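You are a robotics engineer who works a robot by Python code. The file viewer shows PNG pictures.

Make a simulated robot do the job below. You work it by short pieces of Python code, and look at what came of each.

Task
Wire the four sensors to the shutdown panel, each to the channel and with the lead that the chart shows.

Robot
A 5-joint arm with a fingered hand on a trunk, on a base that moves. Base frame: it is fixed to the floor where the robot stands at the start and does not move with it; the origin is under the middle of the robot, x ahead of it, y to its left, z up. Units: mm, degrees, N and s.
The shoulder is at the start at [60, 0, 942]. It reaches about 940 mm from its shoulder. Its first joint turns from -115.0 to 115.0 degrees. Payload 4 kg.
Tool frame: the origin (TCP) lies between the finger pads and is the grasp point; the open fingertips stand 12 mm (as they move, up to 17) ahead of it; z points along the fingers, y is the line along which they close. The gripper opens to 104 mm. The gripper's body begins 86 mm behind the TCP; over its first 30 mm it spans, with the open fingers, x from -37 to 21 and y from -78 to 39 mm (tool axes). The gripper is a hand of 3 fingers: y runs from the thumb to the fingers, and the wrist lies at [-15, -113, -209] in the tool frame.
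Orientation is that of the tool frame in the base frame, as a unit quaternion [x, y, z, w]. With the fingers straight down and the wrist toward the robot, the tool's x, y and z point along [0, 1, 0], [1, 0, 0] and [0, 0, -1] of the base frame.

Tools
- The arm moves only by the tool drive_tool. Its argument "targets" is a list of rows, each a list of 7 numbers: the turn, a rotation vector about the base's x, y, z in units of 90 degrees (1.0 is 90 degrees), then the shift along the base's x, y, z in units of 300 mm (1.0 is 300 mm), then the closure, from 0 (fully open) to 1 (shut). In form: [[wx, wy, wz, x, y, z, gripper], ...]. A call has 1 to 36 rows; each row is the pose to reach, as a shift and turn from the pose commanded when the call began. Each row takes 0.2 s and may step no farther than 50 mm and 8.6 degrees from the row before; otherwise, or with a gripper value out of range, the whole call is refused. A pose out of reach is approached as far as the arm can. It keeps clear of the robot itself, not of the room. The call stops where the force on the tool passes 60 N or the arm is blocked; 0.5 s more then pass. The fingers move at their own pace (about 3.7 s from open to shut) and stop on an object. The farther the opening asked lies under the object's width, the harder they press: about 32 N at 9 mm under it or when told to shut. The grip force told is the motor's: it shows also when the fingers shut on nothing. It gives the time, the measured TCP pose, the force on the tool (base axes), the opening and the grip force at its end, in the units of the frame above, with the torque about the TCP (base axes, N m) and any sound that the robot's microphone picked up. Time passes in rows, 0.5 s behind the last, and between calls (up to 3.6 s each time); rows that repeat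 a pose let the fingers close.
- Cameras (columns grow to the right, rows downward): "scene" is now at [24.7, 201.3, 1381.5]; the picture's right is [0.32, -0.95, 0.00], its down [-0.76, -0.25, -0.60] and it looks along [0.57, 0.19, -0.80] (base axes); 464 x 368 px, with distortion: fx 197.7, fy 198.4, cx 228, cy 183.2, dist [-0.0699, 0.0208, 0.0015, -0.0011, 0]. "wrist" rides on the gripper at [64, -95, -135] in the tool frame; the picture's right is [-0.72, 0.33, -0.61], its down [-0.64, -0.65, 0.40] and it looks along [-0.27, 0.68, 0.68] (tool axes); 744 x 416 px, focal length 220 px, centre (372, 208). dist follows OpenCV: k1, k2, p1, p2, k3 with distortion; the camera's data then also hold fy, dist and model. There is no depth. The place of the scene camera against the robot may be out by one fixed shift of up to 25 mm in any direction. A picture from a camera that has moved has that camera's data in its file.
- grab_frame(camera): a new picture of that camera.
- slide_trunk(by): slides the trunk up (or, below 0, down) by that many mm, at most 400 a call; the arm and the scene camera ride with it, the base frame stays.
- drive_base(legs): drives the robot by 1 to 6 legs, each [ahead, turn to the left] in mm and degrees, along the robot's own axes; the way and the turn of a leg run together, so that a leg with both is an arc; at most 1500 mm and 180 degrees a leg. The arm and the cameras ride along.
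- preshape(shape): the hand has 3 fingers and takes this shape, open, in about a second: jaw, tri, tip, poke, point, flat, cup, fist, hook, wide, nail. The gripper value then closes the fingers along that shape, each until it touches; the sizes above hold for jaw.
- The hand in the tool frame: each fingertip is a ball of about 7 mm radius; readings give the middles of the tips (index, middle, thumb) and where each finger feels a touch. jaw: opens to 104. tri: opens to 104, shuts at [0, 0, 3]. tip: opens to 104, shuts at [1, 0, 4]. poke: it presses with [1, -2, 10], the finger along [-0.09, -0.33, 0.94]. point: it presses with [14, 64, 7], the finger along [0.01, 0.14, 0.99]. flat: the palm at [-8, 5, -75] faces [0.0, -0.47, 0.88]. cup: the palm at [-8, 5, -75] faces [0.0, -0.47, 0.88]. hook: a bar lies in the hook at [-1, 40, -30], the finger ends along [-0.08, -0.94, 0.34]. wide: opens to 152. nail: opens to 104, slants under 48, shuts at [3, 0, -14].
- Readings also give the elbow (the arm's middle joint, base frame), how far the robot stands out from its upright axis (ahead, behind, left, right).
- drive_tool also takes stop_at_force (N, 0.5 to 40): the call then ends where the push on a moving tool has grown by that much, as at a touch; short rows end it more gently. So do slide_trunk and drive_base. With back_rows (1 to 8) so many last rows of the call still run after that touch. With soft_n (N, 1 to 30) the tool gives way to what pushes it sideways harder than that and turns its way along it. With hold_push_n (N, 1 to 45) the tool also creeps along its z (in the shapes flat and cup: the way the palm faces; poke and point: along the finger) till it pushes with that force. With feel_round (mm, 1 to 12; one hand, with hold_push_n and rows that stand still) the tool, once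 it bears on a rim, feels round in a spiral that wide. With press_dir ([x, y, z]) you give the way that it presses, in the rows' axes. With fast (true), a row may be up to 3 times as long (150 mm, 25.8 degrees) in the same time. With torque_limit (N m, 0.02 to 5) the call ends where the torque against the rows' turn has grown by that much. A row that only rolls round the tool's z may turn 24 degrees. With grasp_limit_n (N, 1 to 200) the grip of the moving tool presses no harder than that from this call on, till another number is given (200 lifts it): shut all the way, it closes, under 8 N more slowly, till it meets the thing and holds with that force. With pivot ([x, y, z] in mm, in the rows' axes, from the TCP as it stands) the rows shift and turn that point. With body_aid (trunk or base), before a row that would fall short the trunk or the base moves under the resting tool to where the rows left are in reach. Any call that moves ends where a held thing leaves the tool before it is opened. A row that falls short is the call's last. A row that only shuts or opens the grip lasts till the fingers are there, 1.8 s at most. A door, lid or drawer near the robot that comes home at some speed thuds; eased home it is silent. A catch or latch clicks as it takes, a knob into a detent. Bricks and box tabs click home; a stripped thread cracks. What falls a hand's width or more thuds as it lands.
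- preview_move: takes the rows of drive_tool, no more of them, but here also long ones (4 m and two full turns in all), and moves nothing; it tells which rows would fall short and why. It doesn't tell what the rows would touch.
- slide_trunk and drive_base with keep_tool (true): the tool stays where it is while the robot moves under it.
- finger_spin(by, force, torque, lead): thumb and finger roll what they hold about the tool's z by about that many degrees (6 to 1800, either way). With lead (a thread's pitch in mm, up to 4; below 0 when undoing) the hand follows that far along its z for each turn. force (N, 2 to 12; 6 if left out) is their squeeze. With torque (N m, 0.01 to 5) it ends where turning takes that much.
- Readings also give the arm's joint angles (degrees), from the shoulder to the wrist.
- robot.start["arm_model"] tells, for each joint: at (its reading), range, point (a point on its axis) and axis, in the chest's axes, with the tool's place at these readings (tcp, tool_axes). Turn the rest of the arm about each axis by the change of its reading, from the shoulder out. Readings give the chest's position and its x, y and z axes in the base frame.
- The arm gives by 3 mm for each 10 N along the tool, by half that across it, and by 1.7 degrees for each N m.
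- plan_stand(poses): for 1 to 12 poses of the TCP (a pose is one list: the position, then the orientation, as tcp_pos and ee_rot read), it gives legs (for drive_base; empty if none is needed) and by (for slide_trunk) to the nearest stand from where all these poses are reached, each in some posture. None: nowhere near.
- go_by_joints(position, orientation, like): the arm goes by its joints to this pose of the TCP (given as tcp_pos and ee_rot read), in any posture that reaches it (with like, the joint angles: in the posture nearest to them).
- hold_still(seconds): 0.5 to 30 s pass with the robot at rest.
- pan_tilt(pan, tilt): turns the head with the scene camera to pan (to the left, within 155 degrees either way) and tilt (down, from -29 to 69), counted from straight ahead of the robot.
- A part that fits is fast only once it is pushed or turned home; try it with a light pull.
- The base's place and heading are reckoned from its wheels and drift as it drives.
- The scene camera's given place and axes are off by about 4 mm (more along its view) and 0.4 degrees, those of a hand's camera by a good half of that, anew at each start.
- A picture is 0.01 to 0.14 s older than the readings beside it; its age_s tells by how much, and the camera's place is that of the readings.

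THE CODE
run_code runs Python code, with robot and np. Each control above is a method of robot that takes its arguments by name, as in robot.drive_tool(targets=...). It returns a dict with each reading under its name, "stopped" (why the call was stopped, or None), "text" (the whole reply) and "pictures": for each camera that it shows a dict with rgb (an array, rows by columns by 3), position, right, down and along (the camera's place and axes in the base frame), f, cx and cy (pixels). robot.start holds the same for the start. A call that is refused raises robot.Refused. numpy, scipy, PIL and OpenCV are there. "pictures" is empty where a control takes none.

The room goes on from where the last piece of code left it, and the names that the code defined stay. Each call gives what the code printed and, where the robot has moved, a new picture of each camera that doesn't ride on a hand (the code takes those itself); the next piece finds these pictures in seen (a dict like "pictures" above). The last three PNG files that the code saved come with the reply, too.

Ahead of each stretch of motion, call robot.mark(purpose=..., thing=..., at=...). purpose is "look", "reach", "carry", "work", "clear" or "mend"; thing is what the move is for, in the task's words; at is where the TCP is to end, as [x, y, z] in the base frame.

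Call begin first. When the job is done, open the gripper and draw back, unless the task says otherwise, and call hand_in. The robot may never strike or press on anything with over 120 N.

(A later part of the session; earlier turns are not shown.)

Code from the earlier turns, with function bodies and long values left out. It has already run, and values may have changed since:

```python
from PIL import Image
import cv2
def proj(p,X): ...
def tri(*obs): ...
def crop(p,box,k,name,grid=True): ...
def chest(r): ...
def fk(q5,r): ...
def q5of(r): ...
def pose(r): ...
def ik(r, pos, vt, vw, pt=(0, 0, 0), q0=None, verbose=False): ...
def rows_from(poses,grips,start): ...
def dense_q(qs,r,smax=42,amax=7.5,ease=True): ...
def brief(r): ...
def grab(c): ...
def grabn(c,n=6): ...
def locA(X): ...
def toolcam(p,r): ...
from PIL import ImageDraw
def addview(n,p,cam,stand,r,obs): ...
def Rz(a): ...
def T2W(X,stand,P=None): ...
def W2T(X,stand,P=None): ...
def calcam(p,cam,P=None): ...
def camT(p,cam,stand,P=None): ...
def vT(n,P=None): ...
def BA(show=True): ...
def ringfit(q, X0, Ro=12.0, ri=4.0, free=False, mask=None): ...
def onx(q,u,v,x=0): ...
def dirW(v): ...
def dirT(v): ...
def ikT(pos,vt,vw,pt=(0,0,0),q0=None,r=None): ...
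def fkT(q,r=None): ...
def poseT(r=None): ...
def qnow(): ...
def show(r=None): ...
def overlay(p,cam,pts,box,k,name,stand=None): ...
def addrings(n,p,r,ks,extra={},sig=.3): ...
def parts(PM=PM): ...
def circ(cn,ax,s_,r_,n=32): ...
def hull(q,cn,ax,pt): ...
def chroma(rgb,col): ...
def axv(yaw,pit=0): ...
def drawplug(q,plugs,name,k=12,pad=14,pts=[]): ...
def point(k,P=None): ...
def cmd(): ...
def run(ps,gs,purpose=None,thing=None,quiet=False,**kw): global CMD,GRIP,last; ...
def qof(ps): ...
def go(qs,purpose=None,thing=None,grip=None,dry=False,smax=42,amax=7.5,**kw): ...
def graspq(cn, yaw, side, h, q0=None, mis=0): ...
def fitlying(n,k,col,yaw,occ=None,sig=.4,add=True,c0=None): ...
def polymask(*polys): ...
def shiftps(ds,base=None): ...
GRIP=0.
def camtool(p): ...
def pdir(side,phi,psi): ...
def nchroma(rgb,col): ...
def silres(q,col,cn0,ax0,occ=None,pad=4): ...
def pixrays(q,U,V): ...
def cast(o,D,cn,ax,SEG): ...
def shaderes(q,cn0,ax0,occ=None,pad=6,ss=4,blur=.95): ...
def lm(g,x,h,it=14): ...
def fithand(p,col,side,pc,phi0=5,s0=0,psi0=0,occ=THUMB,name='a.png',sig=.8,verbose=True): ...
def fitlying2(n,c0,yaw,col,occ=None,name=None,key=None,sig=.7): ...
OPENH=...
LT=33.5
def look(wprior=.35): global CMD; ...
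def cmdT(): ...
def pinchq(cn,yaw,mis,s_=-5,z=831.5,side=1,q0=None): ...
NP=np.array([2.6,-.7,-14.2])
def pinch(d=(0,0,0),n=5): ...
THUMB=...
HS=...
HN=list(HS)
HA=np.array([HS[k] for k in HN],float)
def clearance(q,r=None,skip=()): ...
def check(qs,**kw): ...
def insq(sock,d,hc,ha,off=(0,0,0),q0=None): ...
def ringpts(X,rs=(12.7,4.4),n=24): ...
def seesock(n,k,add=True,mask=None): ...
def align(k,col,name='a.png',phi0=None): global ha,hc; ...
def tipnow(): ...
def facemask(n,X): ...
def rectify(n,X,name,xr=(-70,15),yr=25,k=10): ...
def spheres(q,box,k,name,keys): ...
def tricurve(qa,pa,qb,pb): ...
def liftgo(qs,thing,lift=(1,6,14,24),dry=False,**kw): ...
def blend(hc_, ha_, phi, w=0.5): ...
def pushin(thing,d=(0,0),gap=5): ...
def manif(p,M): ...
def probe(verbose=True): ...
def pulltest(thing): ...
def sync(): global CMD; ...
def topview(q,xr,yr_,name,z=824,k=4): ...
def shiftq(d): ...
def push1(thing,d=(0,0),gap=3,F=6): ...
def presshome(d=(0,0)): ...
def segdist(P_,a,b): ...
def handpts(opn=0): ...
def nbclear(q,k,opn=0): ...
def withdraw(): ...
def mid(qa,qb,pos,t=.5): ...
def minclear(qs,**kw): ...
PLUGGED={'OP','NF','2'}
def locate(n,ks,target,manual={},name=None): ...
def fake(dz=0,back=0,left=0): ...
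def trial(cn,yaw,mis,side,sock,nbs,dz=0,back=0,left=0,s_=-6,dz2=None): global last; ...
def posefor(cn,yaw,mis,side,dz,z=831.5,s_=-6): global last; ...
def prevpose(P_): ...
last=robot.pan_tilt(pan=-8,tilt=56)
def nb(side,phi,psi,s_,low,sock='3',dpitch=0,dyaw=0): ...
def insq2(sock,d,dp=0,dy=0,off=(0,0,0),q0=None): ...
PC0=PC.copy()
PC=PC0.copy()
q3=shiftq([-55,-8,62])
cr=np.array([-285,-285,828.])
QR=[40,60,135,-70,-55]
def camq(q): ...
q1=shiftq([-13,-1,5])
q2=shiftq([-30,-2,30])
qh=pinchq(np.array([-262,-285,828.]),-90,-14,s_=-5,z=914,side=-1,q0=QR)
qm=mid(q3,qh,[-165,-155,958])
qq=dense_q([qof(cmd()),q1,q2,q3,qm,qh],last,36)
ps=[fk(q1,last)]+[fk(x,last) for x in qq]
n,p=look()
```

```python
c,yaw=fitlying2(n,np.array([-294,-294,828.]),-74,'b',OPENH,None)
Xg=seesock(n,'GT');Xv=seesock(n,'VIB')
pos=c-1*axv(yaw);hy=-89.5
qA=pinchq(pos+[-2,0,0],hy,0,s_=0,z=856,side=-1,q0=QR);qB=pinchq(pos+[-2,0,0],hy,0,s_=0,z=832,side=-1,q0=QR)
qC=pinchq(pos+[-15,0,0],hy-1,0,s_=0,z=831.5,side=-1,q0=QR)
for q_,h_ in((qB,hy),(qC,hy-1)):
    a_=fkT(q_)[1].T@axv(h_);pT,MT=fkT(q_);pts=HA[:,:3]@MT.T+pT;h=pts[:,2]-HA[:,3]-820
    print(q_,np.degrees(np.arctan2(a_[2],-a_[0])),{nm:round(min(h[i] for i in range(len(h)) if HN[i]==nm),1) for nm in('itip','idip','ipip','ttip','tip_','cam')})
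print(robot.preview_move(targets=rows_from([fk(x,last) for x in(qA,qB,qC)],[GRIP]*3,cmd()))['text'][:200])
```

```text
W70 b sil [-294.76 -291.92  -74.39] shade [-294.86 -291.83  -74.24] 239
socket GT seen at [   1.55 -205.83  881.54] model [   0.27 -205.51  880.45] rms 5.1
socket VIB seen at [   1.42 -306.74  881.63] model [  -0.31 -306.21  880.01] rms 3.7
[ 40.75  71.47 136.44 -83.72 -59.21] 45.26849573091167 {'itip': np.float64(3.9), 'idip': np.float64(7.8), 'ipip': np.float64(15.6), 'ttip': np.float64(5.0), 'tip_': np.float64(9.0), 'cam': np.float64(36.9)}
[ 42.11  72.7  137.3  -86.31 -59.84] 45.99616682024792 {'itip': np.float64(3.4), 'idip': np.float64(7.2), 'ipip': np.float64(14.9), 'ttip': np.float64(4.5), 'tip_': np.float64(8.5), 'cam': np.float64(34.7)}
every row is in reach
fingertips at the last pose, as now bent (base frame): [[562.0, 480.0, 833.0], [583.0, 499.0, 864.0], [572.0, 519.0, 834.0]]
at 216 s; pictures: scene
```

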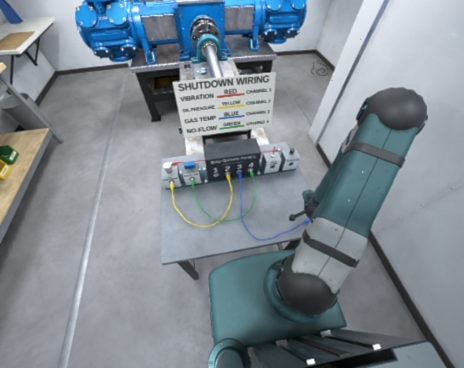

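```python
go([qA],'reach','blue lead, right plug',smax=25)
n,p=look();c,yaw=fitlying2(n,c,yaw,'b',OPENH,'c.png')
pos=c-1*axv(yaw)
qB=pinchq(pos+[-1,0,0],hy,0,s_=0,z=833,side=-1,q0=QR);qB0=pinchq(pos,hy,0,s_=0,z=843,side=-1,q0=QR)
qs=[qB0,qB]+[pinchq(pos+[x,0,0],hy-.5,0,s_=0,z=831,side=-1,q0=QR) for x in(-4,-10,-15)]
if np.linalg.norm(c[:2]-[-294.8,-291.9])<6:
    run([fk(x,last) for x in qs],GRIP,'reach','blue lead, right plug')
    n,p=look();c2,yaw2=fitlying2(n,c+[-10,0,0],yaw-8,'b',OPENH,'a.png');crop(p,(200,150,450,350),5,'b.png')
    P,M=cmdT();print('nail point',P+M@NP,'plug',c2,yaw2)
```

```text
5 rows; err [ 0.4  -0.91 -0.85] [-0.01 -0.15 -0.01]
tcpT [-295.93 -303.69  847.  ] F_T [-0.53  0.09  0.5 ] {'stopped': None, 'time': 217.8, 'wrist_torque': [0.01, 0.02, 0.03], 'grip_width': 24.8, 'grip_force': 0.1, 'fingertips': [[2.1, 19.9, -14.2], [-8.6, -3.2, -47.5], [2.5, -19.4, -15.3]], 'joint angles': [40.7, 66.6, 0.0, 140.0, 0.0, -82.5, -59.1]}
W71 b sil [-295.76 -289.62  -73.61] shade [-296.17 -288.95  -73.57] 216
5 rows; err [ 0.61 -0.5   2.07] [0.22 0.28 0.01]
tcpT [-310.14 -300.59  825.2 ] F_T [-0.53 -0.83  0.3 ] {'stopped': None, 'time': 219.1, 'wrist_torque': [-0.01, 0.0, 0.03], 'grip_width': 24.8, 'grip_force': 0.0, 'fingertips': [[2.1, 19.9, -14.2], [-8.6, -3.2, -47.5], [2.5, -19.4, -15.3]], 'joint angles': [41.9, 72.5, 0.0, 137.9, 0.0, -86.8, -60.4]}
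W72 b sil [-305.69 -291.42  -72.67] shade [-307.09 -289.85  -75.95] 254
nail point [-311.54 -288.57  832.52] plug [-307.09 -289.85  827.87] -75.94521095097619
at 219 s; pictures: scene, c.png, a.png, b.png
```

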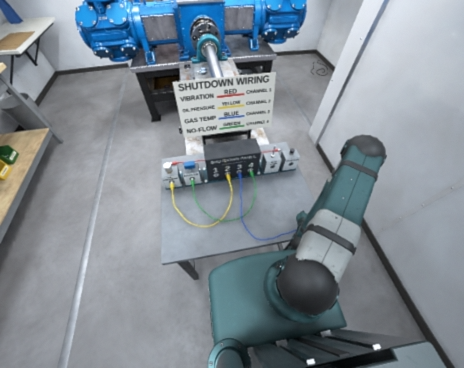

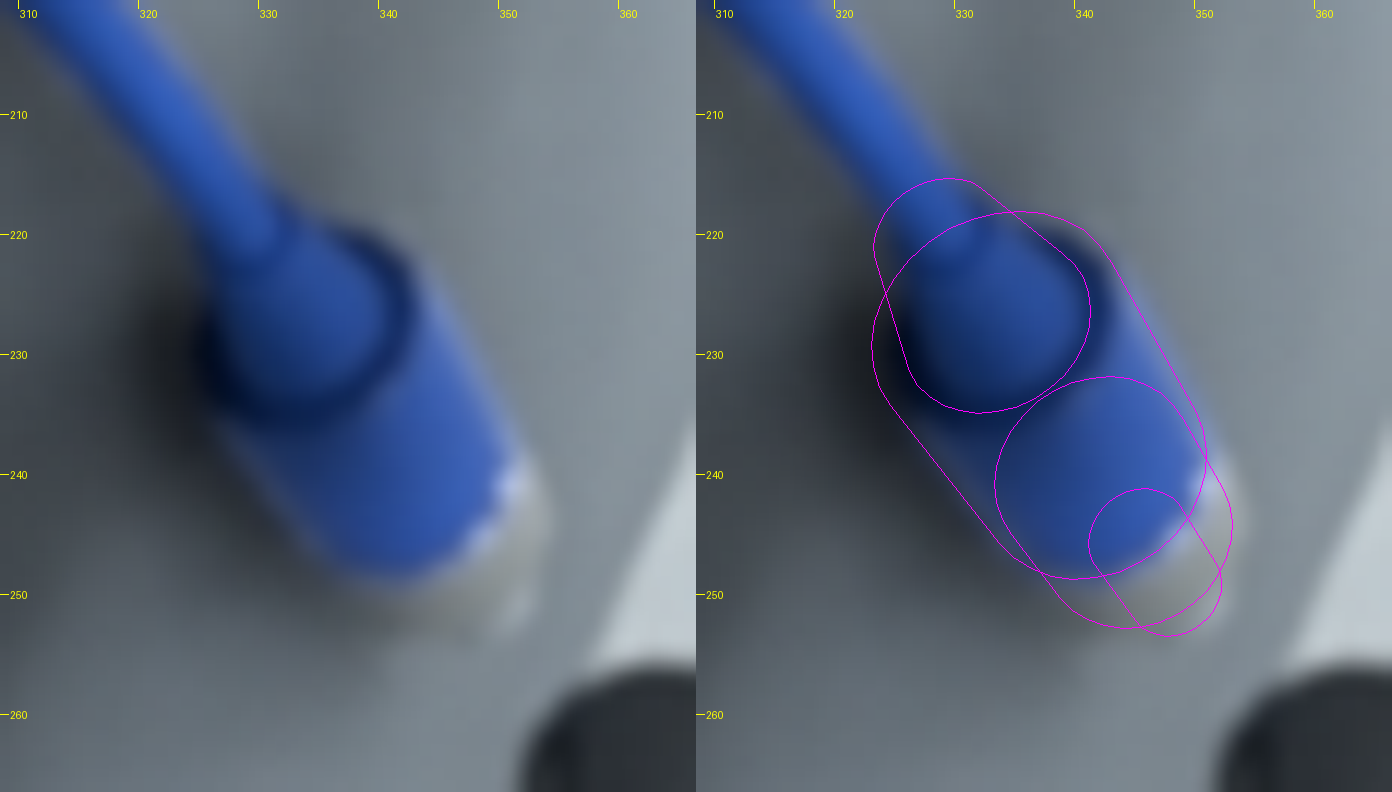

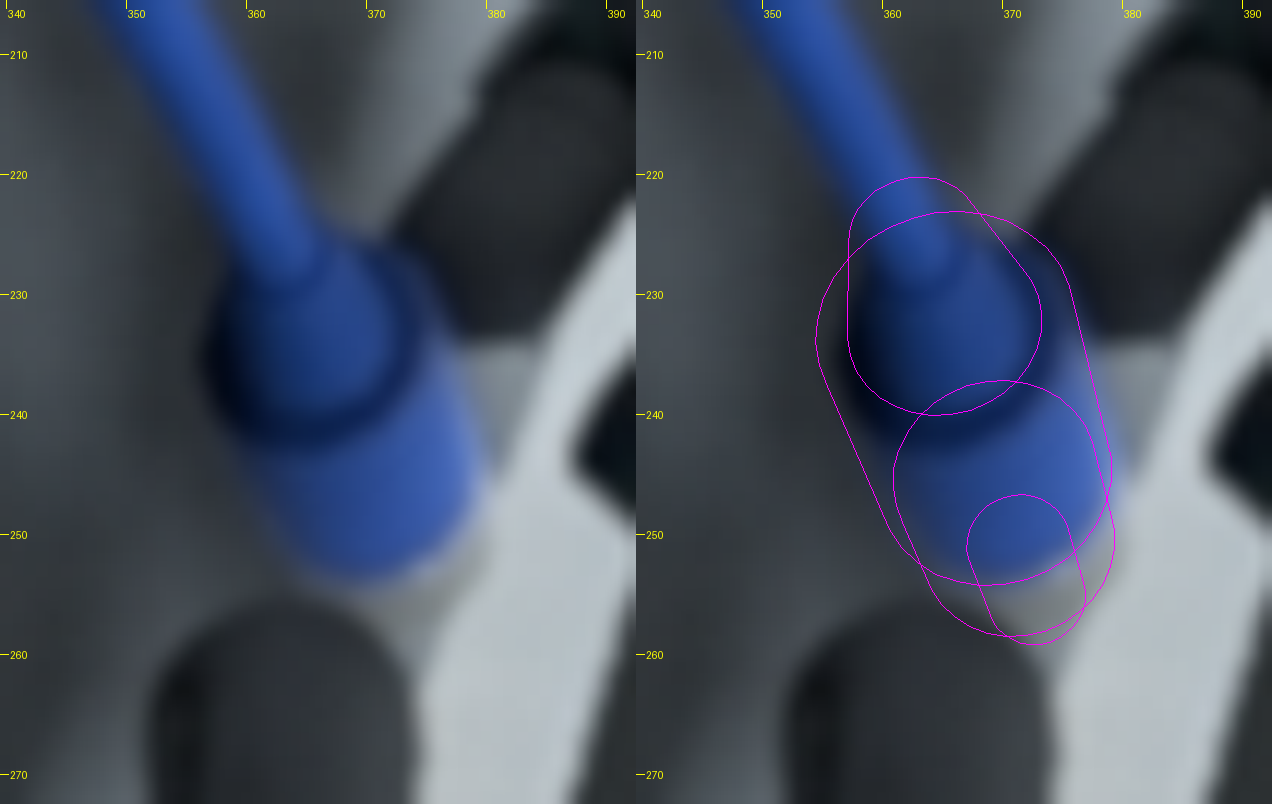

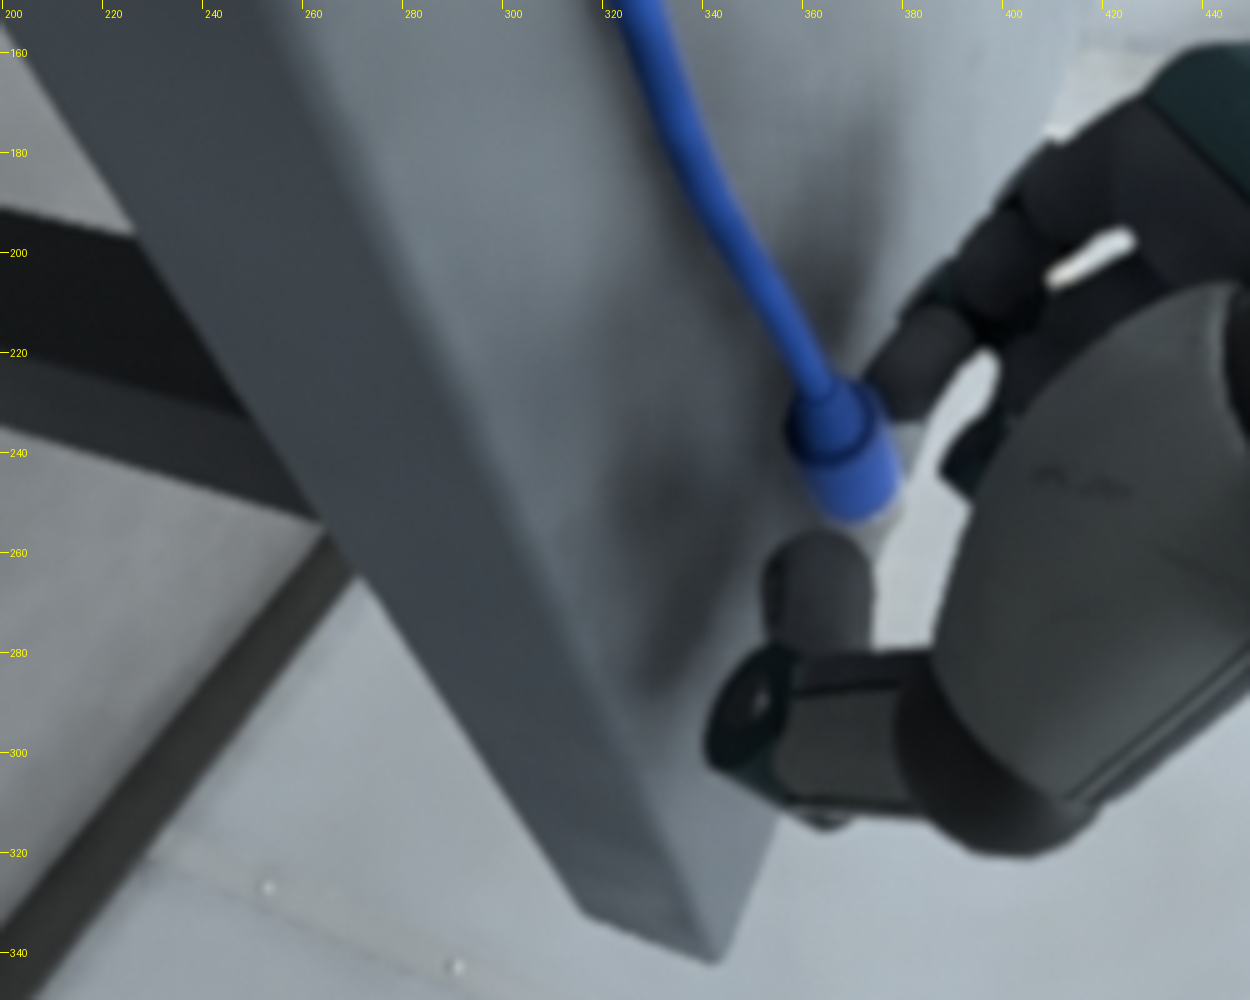

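```python
sync()
pinch((0,0,-2),n=4)
n,p=look();hc,ha=fithand(p,'b',-1,PC,46,-3,8,occ=THUMB);crop(p,(200,150,450,350),5,'b.png')
P,M=cmdT();print(P+M@hc,M@ha)
```

```text
edges [-3.03125, 2.90625] centre -0.0625 cmd-measured (T) [array([-0.86,  0.05, -0.51]), array([-1.  , -0.26, -0.85]), array([-1.64, -0.42, -0.42])]
6 rows; err [ 2.08  0.72 -2.61] [ 0.02 -0.12  0.07]
tcpT [-309.22 -300.08  820.  ] F_T [0.   0.92 4.6 ] {'stopped': None, 'time': 221.8, 'mean force': [-0.07, -0.11, 1.77], 'wrist_torque': [-0.02, 0.0, 0.02], 'grip_width': 11.6, 'grip_force': 4.6, 'fingertips': [[2.6, 11.9, -13.4], [-8.8, -2.4, -54.9], [2.8, -14.4, -15.3]], 'touch': [[2.8, 6.3, -9.0], None, [2.8, -7.8, -16.1]], 'joint angles': [41.9, 73.5, 0.0, 137.1, 0.0, -87.0, -60.3]}
in hand: centre [-2.39 -0.13 -8.5 ] phi,psi [43.56 -2.15] sd [0.3  0.38 0.45 0.49 0.94] pinch at s -7.3 tip [-27.01  -1.41  14.92] cost 255
[-310.05 -295.6   827.28] [-0.04 -1.    0.05]
at 222 s; pictures: scene, a.png, b.png
```

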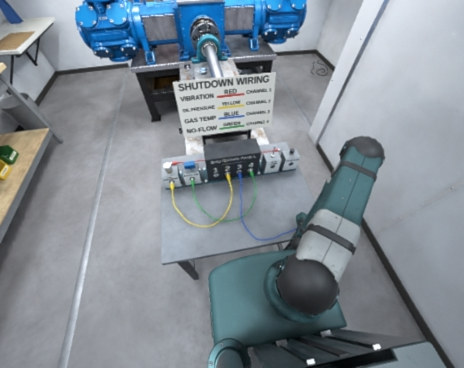

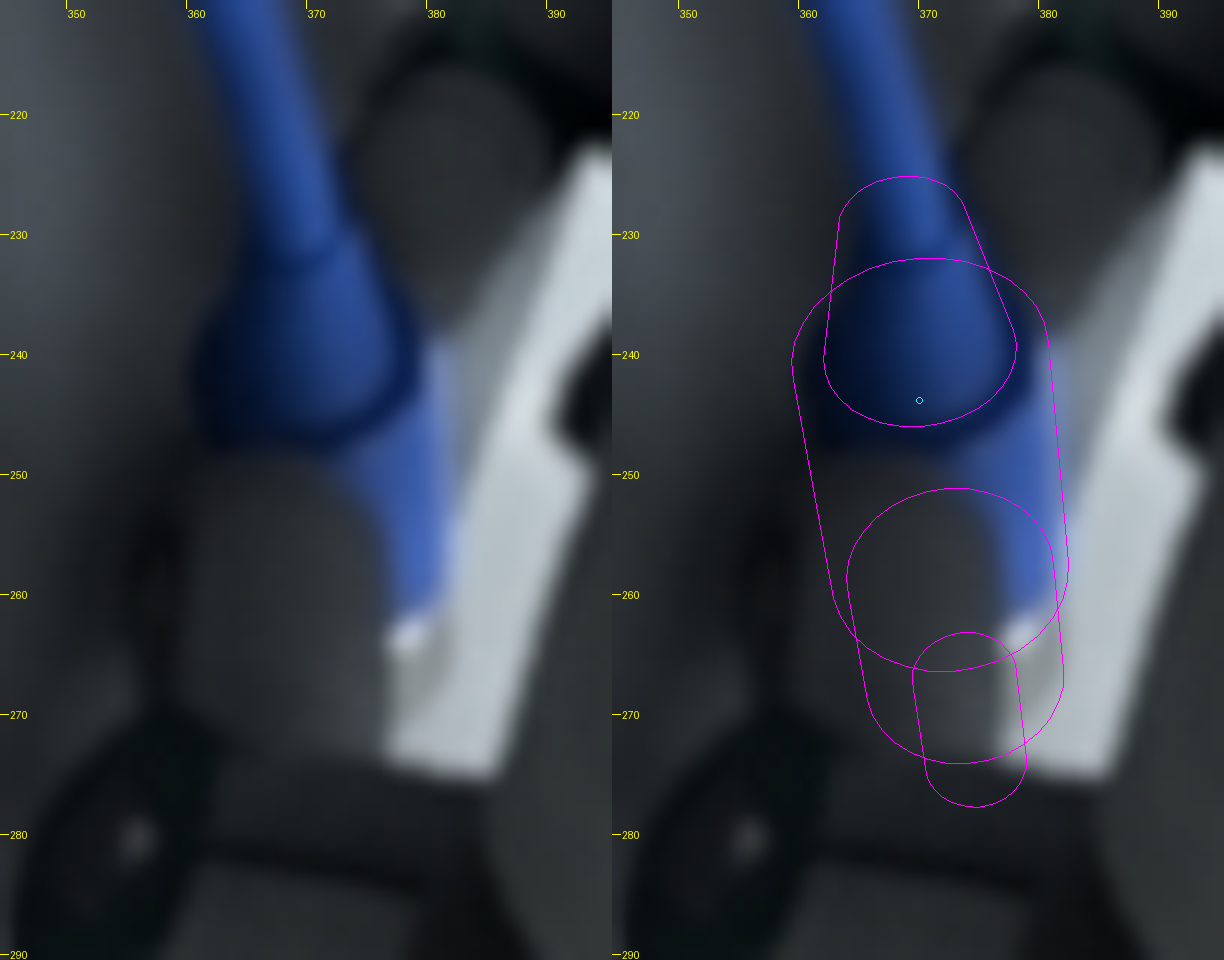

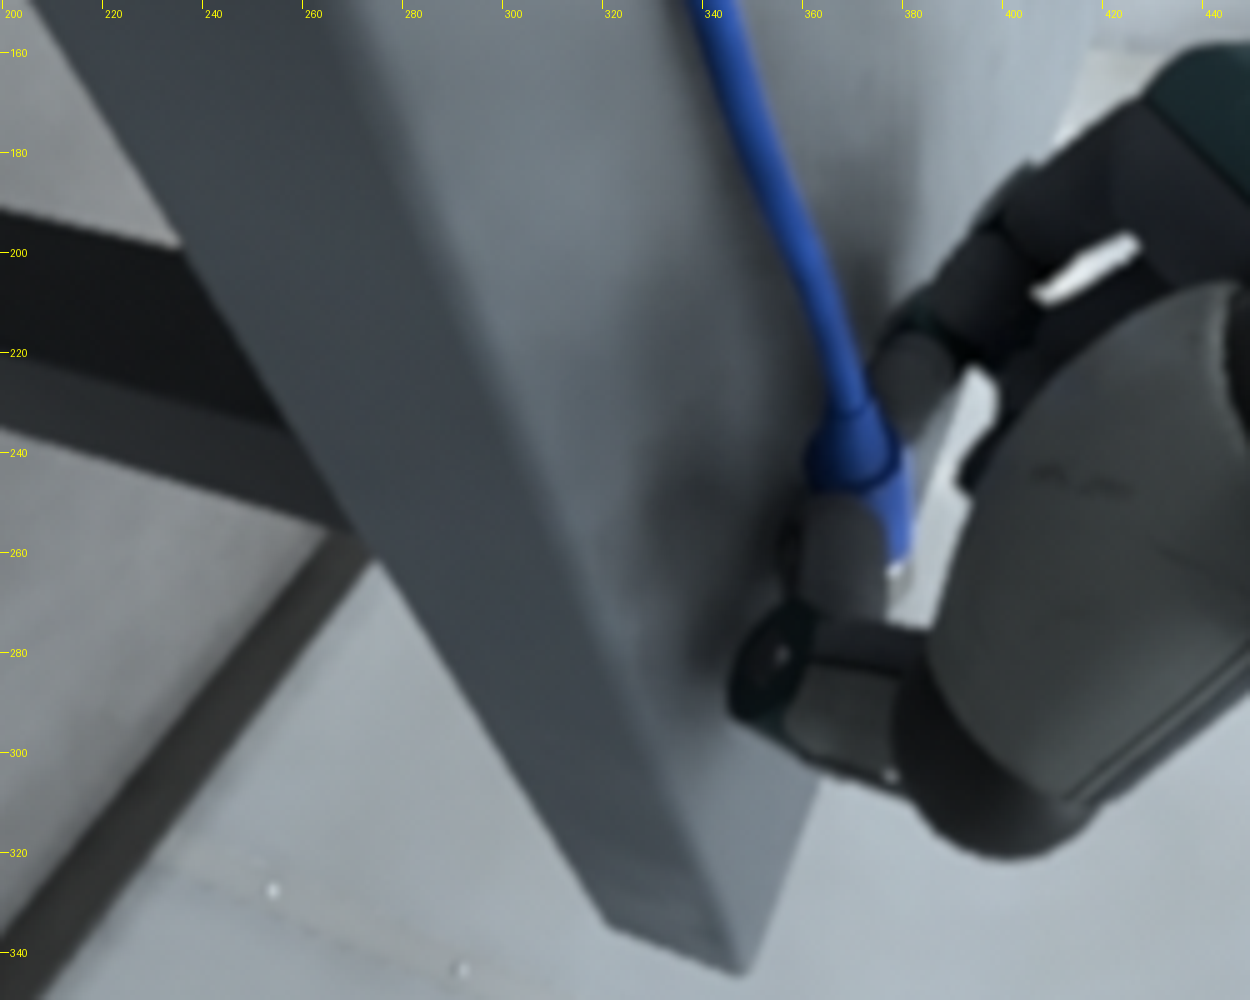

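```python
hc=hc-1.5*ha
sync()
qe=insq2('GT',25);q0_=qof(cmd());qi=insq2('GT',-11)
print(qi,clearance(qi),nbclear(qi,'4'));pT,MT=fkT(qi);print('cam',pT+MT@np.array(HS['cam'][:3]),'y axis',MT[:,1])
qa=mid(q0_,qe,[-250,-275,900],.25);qb=mid(q0_,qe,[-130,-222,905],.75)
check([qa,qb,qe],smax=36)
liftgo([qa,qb,qe],'blue lead to the gas temperature sensor',dry=True,smax=36)
```

```text
edges [-3.03125, 2.96875] centre -0.03125 cmd-measured (T) [array([-1.8 ,  0.29, -0.46]), array([-2.6 , -0.34, -0.65]), array([-1.67,  0.18, -0.46])]
[  13.11   56.24  109.28  -18.64 -139.48] [(np.float64(19.9), 'sGT', 'ttip'), (np.float64(25.1), 'table', 'ipip'), (np.float64(41.2), 'panel', 'mpip')] ['36.3 palm00', '33.1 palm00', '31.6 palm00']
cam [-159.79 -222.73  997.28] y axis [-0.04  0.55 -0.84]
[ 41.  69. 138. -82. -62.] [-299. -290.  839.] [(10.9, 'table', 'itip'), (247.9, 'sVIB', 'ipip')]
[ 38.  61. 139. -72. -66.] [-277. -291.  865.] [(36.6, 'table', 'itip'), (226.5, 'sVIB', 'ipip')]
[ 36.  53. 141. -62. -70.] [-258. -287.  891.] [(61.7, 'table', 'itip'), (210.0, 'sVIB', 'ipip')]
[ 33.  50. 141. -56. -75.] [-250. -275.  899.] [(67.2, 'table', 'idip'), (204.5, 'sGT', 'ipip')]
[ 31.  50. 141. -53. -80.] [-246. -262.  895.] [(60.5, 'table', 'idip'), (203.7, 'sGT', 'ipip')]
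[ 29.  50. 140. -52. -86.] [-237. -253.  893.] [(56.8, 'table', 'idip'), (196.7, 'sGT', 'mpip')]
[ 27.  50. 139. -50. -91.] [-223. -247.  893.] [(55.2, 'table', 'idip'), (186.2, 'sGT', 'mpip')]
[ 25.  50. 138. -49. -97.] [-207. -242.  895.] [(54.3, 'table', 'ipip'), (173.4, 'sGT', 'mpip')]
[  23.   50.  136.  -48. -103.] [-189. -238.  898.] [(53.6, 'table', 'ipip'), (158.9, 'sGT', 'mpip')]
[  21.   50.  134.  -47. -109.] [-170. -233.  900.] [(53.3, 'table', 'ipip'), (143.4, 'sGT', 'mpip')]
[  20.   50.  132.  -45. -115.] [-150. -228.  903.] [(52.8, 'table', 'ipip'), (127.7, 'sGT', 'mpip')]
[  18.   51.  130.  -43. -121.] [-131. -223.  904.] [(51.4, 'table', 'ipip'), (112.8, 'sGT', 'mpip')]
[  17.   51.  127.  -39. -127.] [-111. -217.  901.] [(46.1, 'table', 'ipip'), (98.2, 'sGT', 'mpip')]
[  16.   53.  123.  -33. -133.] [ -92. -212.  893.] [(37.0, 'table', 'ipip'), (82.9, 'sGT', 'itip')]
[  15.   54.  118.  -27. -138.] [ -72. -208.  884.] [(27.8, 'table', 'ipip'), (64.3, 'sGT', 'ttip')]
[  14.   55.  116.  -24. -141.] [ -64. -206.  881.] [(24.7, 'table', 'ipip'), (55.9, 'sGT', 'ttip')]
min clearance (np.float64(55.9), 'sGT', 'ttip') table (np.float64(24.7), 'table', 'ipip')
20 every row is in reach
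fingertips at the last pose, as now bent (base frame): [[604.0, 241.0, 870.0], [631.0, 255.0, 904.0], [591.0, 244.0, 893.0]]
at 222 s; pictures: scene
```

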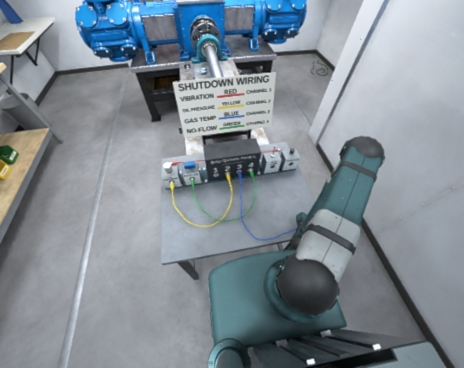

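```python
qa=mid(q0_,qe,[-240,-268,892],.25);qb=mid(q0_,qe,[-120,-222,900],.75)
liftgo([qa,qb,qe],'blue lead to the gas temperature sensor',smax=36)
hc0,ha0=hc.copy(),ha.copy()
n,p=look();crop(p,(0,0,744,416),2,'b.png')
hc,ha=fithand(p,'b',-1,PC,44,-6,-2,occ=THUMB)
ps_=grabn('scene',5);crop(ps_,(200,110,340,250),7,'c.png')
```

```text
min clearance (np.float64(55.9), 'sGT', 'ttip') table (np.float64(24.7), 'table', 'ipip')
20 rows; err [-1.4   2.61 -0.51] [-0.1  -0.27  0.15]
tcpT [ -54.01 -209.33  875.5 ] F_T [-0.34  0.13 -0.4 ] {'stopped': None, 'time': 226.3, 'wrist_torque': [0.0, 0.01, -0.02], 'grip_width': 8.4, 'grip_force': 8.8, 'fingertips': [[3.2, 11.0, -13.1], [-9.2, -2.6, -59.0], [3.3, -14.1, -14.8]], 'touch': [[0.1, 5.9, -9.1], None, [0.5, -8.6, -12.0]], 'joint angles': [14.1, 54.5, 0.0, 116.7, 0.0, -24.8, -140.9]}
in hand: centre [-2.82 -0.73 -8.24] phi,psi [41.62 -3.11] sd [0.26 0.36 0.45 0.46 0.85] pinch at s -7.8 tip [-28.2   -2.58  14.31] cost 327
at 226 s; pictures: scene, b.png, a.png, c.png
```

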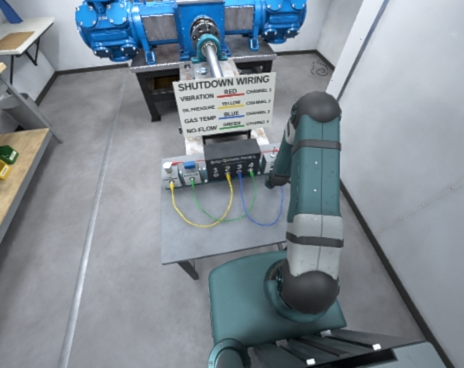

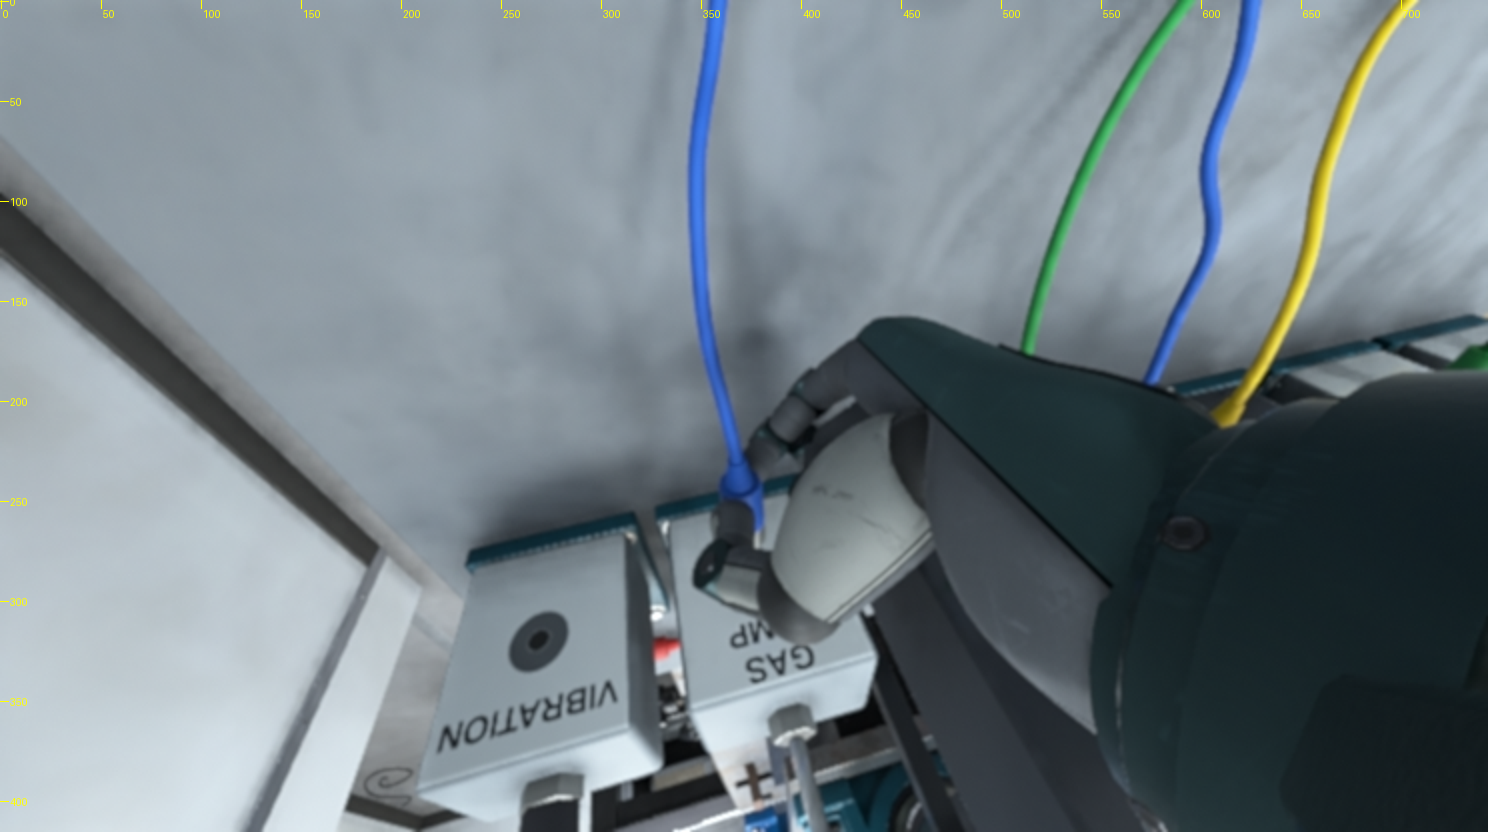

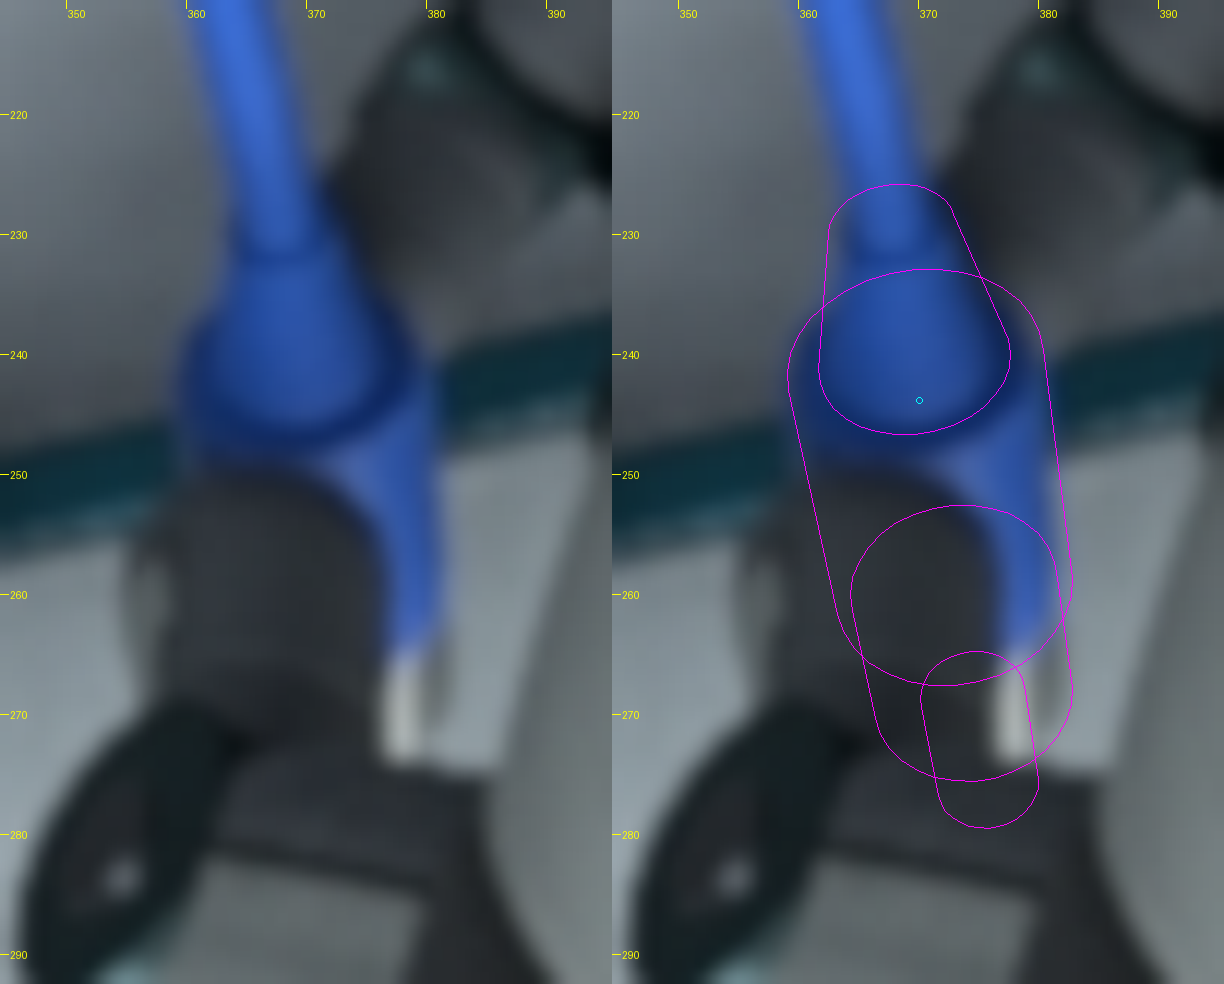

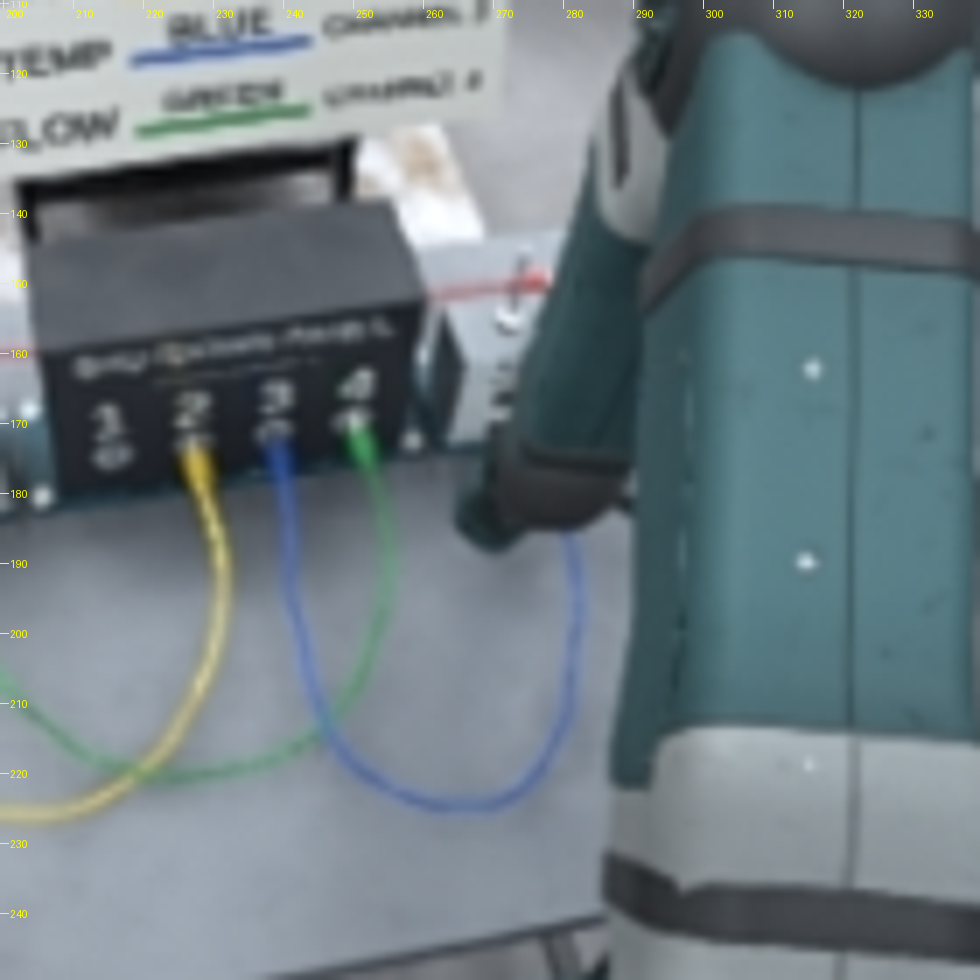

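```python
X=locate(n,['VIB'],'GT');P,M=cmdT();print(X,'tip-X',P+M@(hc+LT*ha)-X,M@ha*57.3)
def face(q,X0,yr=(-150,60),zr=(-65,50),k=5):
    ys=np.arange(yr[1],yr[0],-1/k);zs=np.arange(zr[1],zr[0],-1/k);YY,ZZ=np.meshgrid(ys,zs)
    uv=proj(q,np.stack([0*YY.ravel(),YY.ravel(),ZZ.ravel()],1)+X0).reshape(YY.shape+(2,)).astype(np.float32)
    im=Image.fromarray(cv2.remap(q['rgb'],uv[...,0],uv[...,1],cv2.INTER_CUBIC));d=ImageDraw.Draw(im)
    for y in range(-140,60,20):
        for z in range(-60,50,20):
            u,v=(yr[1]-y)*k,(zr[1]-z)*k;d.line([u-4,v,u+4,v],fill='magenta');d.line([u,v-4,u,v+4],fill='magenta')
    return im
ims=[face(vT('W70'),Xg),face(vT(n),X)]
o=Image.new('RGB',(ims[0].width,ims[0].height*2));o.paste(ims[0],(0,0));o.paste(ims[1],(0,ims[0].height));o.save('a.png')
```

```text
socket VIB seen at [   2.33 -304.3   881.  ] model [  -0.31 -306.21  880.01] rms 4.1
offset [ 2.01  2.04  1.01 -0.08  0.    0.07] sd [1.39 0.68 0.82] res [-0.25 -0.28]
[   2.28 -203.47  881.46] tip-X [-26.38  -0.39   0.26] [57.25  1.21  2.06]
at 226 s; pictures: a.png
```

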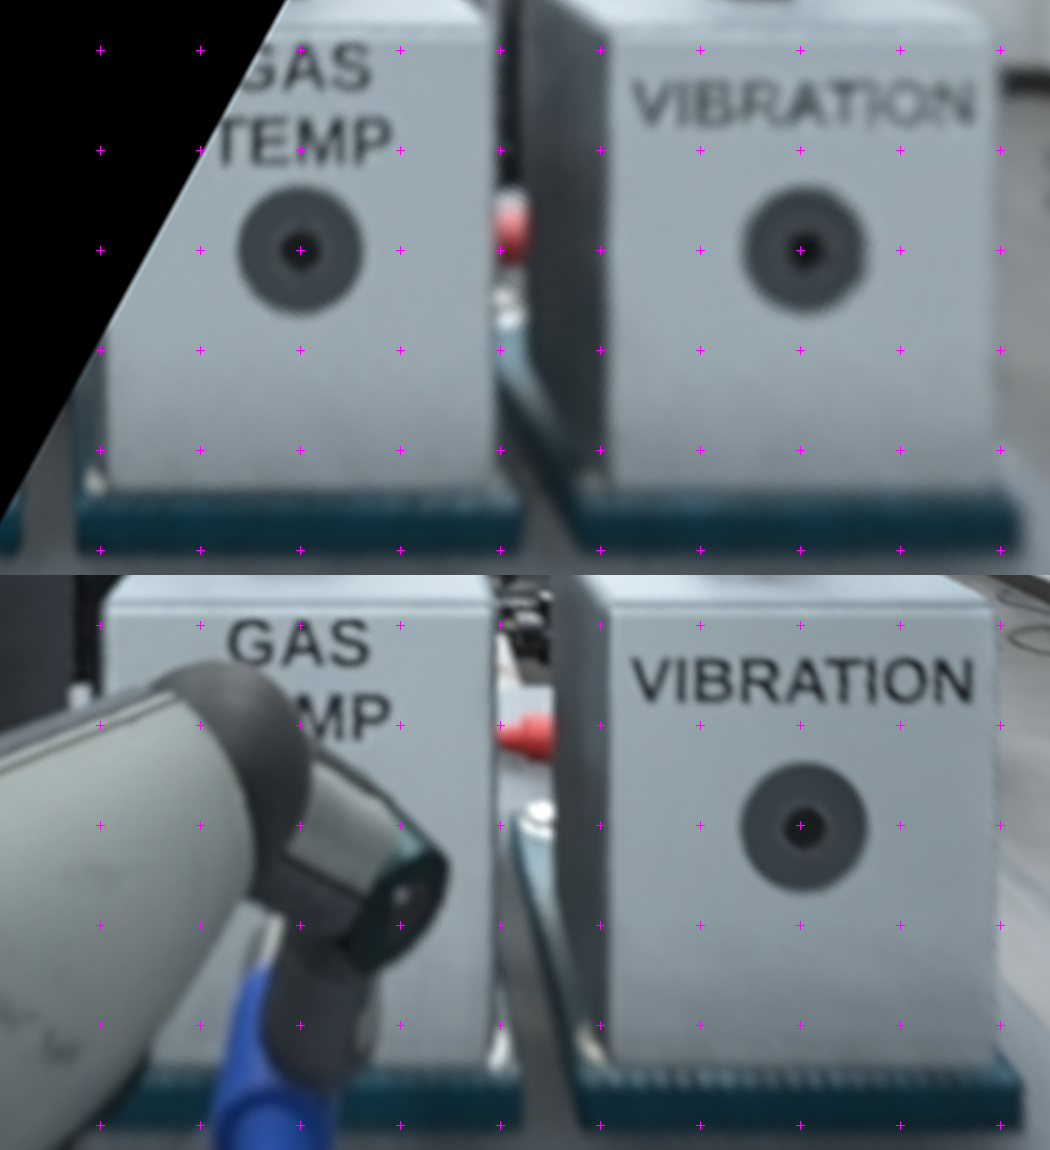

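```python
X=X+[0,.2,-.3];P,M=cmdT();e=P+M@(hc+LT*ha)-X
sync();P,M=cmdT();Xc=P+M@(hc+LT*ha)-e;print('socket in commanded frame',Xc)
off=Xc-point('GT')
go([insq2('GT',12,1,.5,off),insq2('GT',3.5,1,.5,off)],'carry','blue lead to the gas temperature sensor',smax=10,amax=3,grasp_limit_n=200)
hc0,ha0=hc.copy(),ha.copy()
n,p=look();hc,ha=fithand(p,'b',-1,PC,42,-7,-3,occ=THUMB)
X=locate(n,['VIB'],'GT')+[0,.2,-.3];P,M=cmdT();print(X,'tip-X',P+M@(hc+LT*ha)-X,M@ha*57.3,'old',P+M@(hc0+LT*ha0)-X)
face(vT(n),X).save('b.png')
```

```text
edges [-3.21875, 2.59375] centre -0.3125 cmd-measured (T) [array([ 1.76, -3.07,  0.44]), array([ 1.25, -3.61,  0.94]), array([ 1.56, -2.99,  0.36])]
socket in commanded frame [   3.7  -204.97  881.76]
4 rows; err [0.93 0.16 0.49] [ 0.17  0.33 -0.05]
tcpT [ -28.9  -211.24  876.5 ] F_T [-0.09  0.39 -0.8 ] {'stopped': None, 'time': 227.6, 'wrist_torque': [0.03, 0.01, 0.03], 'grip_width': 8.5, 'grip_force': 14.0, 'fingertips': [[3.5, 11.0, -13.5], [-9.2, -2.6, -59.0], [3.3, -14.1, -14.8]], 'touch': [[-0.3, 5.8, -9.3], None, [1.5, -8.9, -11.3]], 'joint angles': [13.4, 55.1, 0.0, 111.3, 0.0, -18.2, -139.0]}
in hand: centre [-3.95 -1.9  -8.19] phi,psi [35.8  -9.45] sd [0.25 0.29 0.38 0.55 0.8 ] pinch at s -8.8 tip [-31.15  -7.49  11.43] cost 243
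socket VIB seen at [   2.99 -304.94  881.24] model [  -0.31 -306.21  880.01] rms 4.1
offset [ 2.56  1.49  1.3  -0.1   0.    0.09] sd [1.29 0.7  0.87] res [-0.22 -0.34]
[   2.83 -203.82  881.45] tip-X [-1.96 -0.27  6.8 ] [56.53  1.64  9.23] old [-2.43 -0.96  0.51]
at 228 s; pictures: scene, a.png, b.png
```

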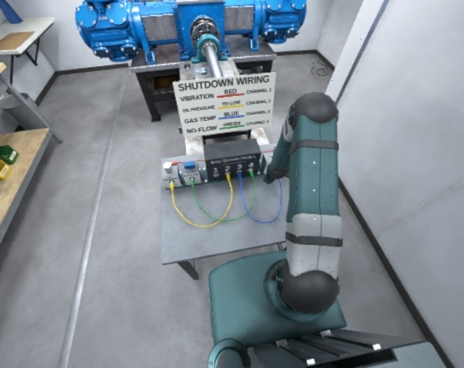

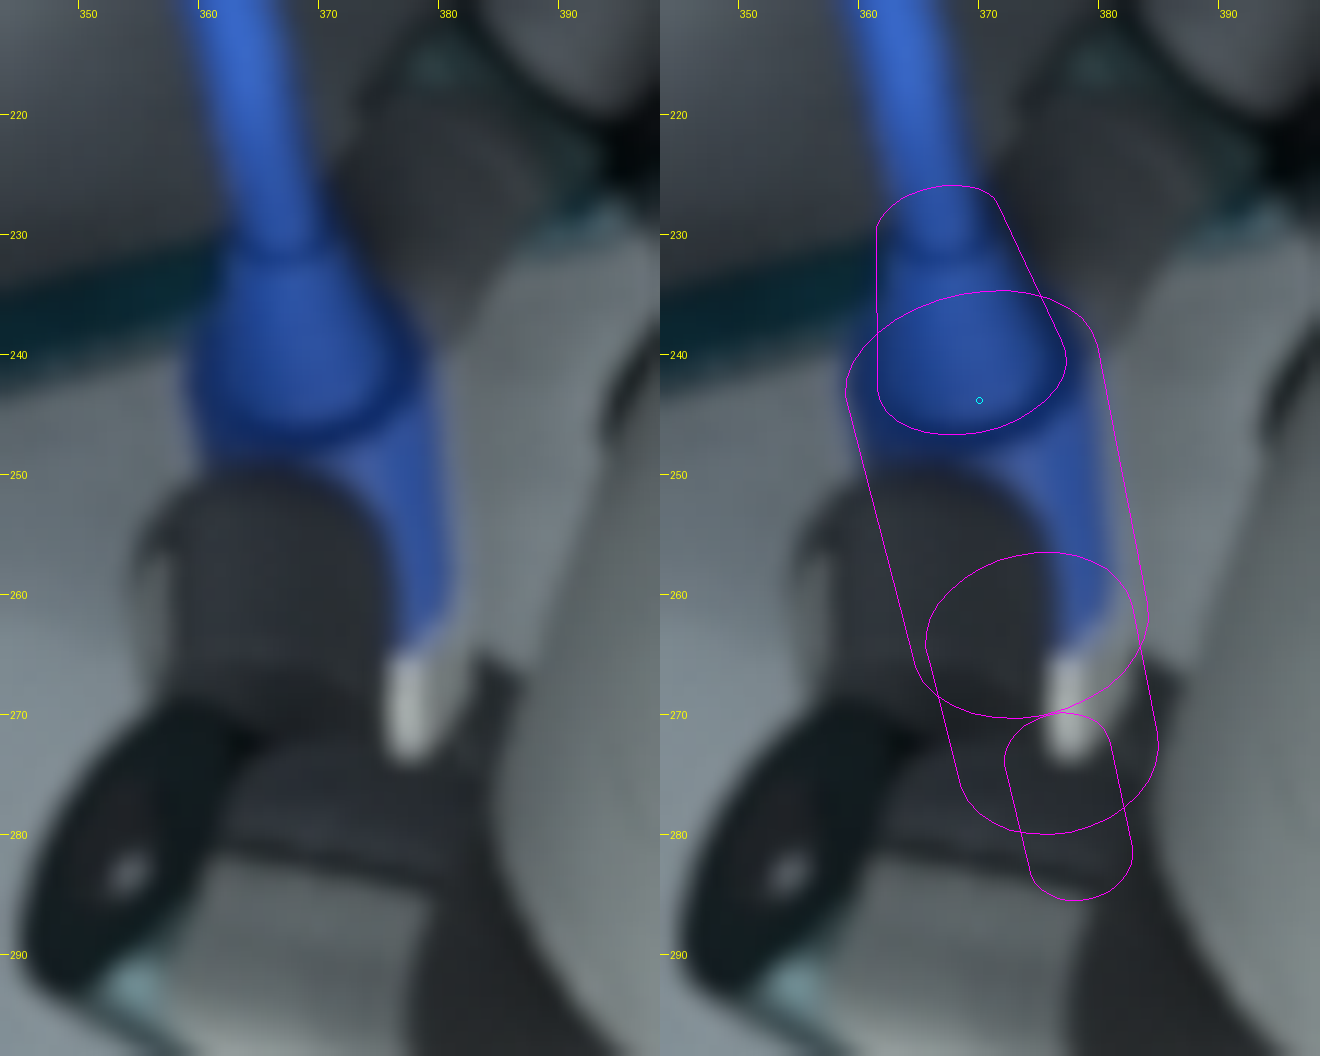

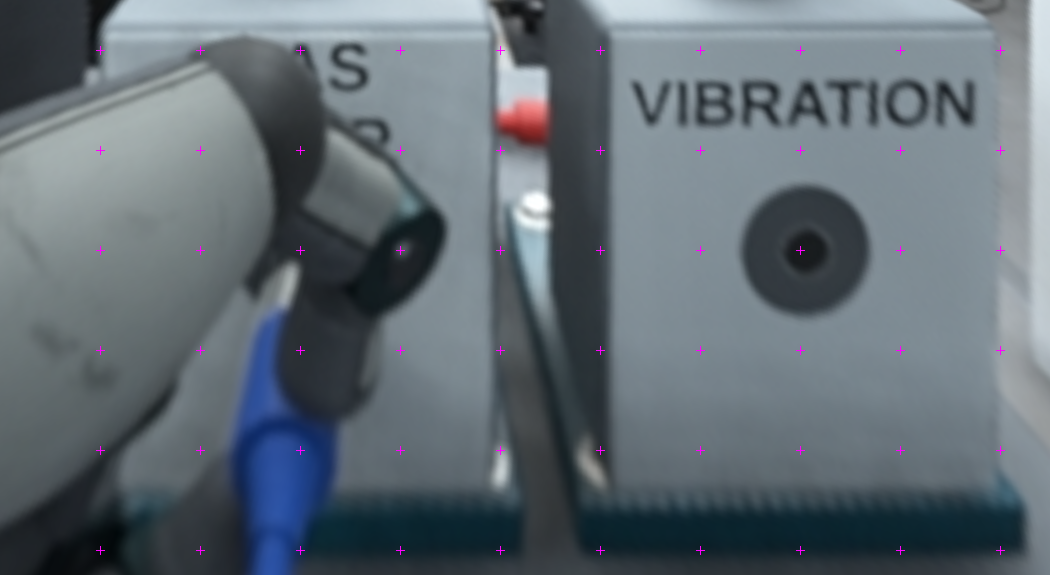

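```python
hc,ha=hc0.copy(),ha0.copy()
t,F=push1('blue lead into the gas temperature sensor',(1.3,-.2),3,F=5)
n,p=look();crop(p,(335,205,410,300),12,'a.png')
X2=locate(n,['VIB'],'GT')+[0,.2,-.3];P,M=cmdT();print(X2,'tip-X',P+M@(hc+LT*ha)-X2);face(vT(n),X2).save('b.png')
```

```text
7 rows; err [-10.08   0.58  -1.28] [-0.04  0.08 -0.08]
tcpT [ -29.24 -209.27  874.8 ] F_T [-1.13 -0.45 -0.3 ] {'stopped': "stopped in row 4: the force on the tool changed by as much as was asked; the commanded pose now lies on the row's line, as far along as the tool got", 'time': 228.9, 'wrist_torque': [-0.08, 0.0, 0.0], 'grip_width': 8.4, 'grip_force': 25.7, 'fingertips': [[3.5, 11.0, -13.5], [-9.2, -2.6, -59.0], [3.3, -14.1, -14.8]], 'touch': [[0.4, 6.4, -8.3], None, [1.0, -8.7, -9.8]], 'joint angles': [13.2, 55.3, 0.0, 111.1, 0.0, -18.2, -138.9], 'stopped in row 4': "the force on the tool changed by as much as was asked; the commanded pose now lies on the row's line, as far along as the tool got"}
tip [-1.99  0.88 -1.02]
socket VIB seen at [   2.3  -304.45  880.8 ] model [  -0.31 -306.21  880.01] rms 4.2
offset [ 2.07  1.9   0.85 -0.06  0.    0.07] sd [1.29 0.7  0.86] res [-0.22 -0.23]
[   2.34 -203.41  880.99] tip-X [-1.2   0.17 -0.34]
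at 229 s; pictures: scene, a.png, b.png
```

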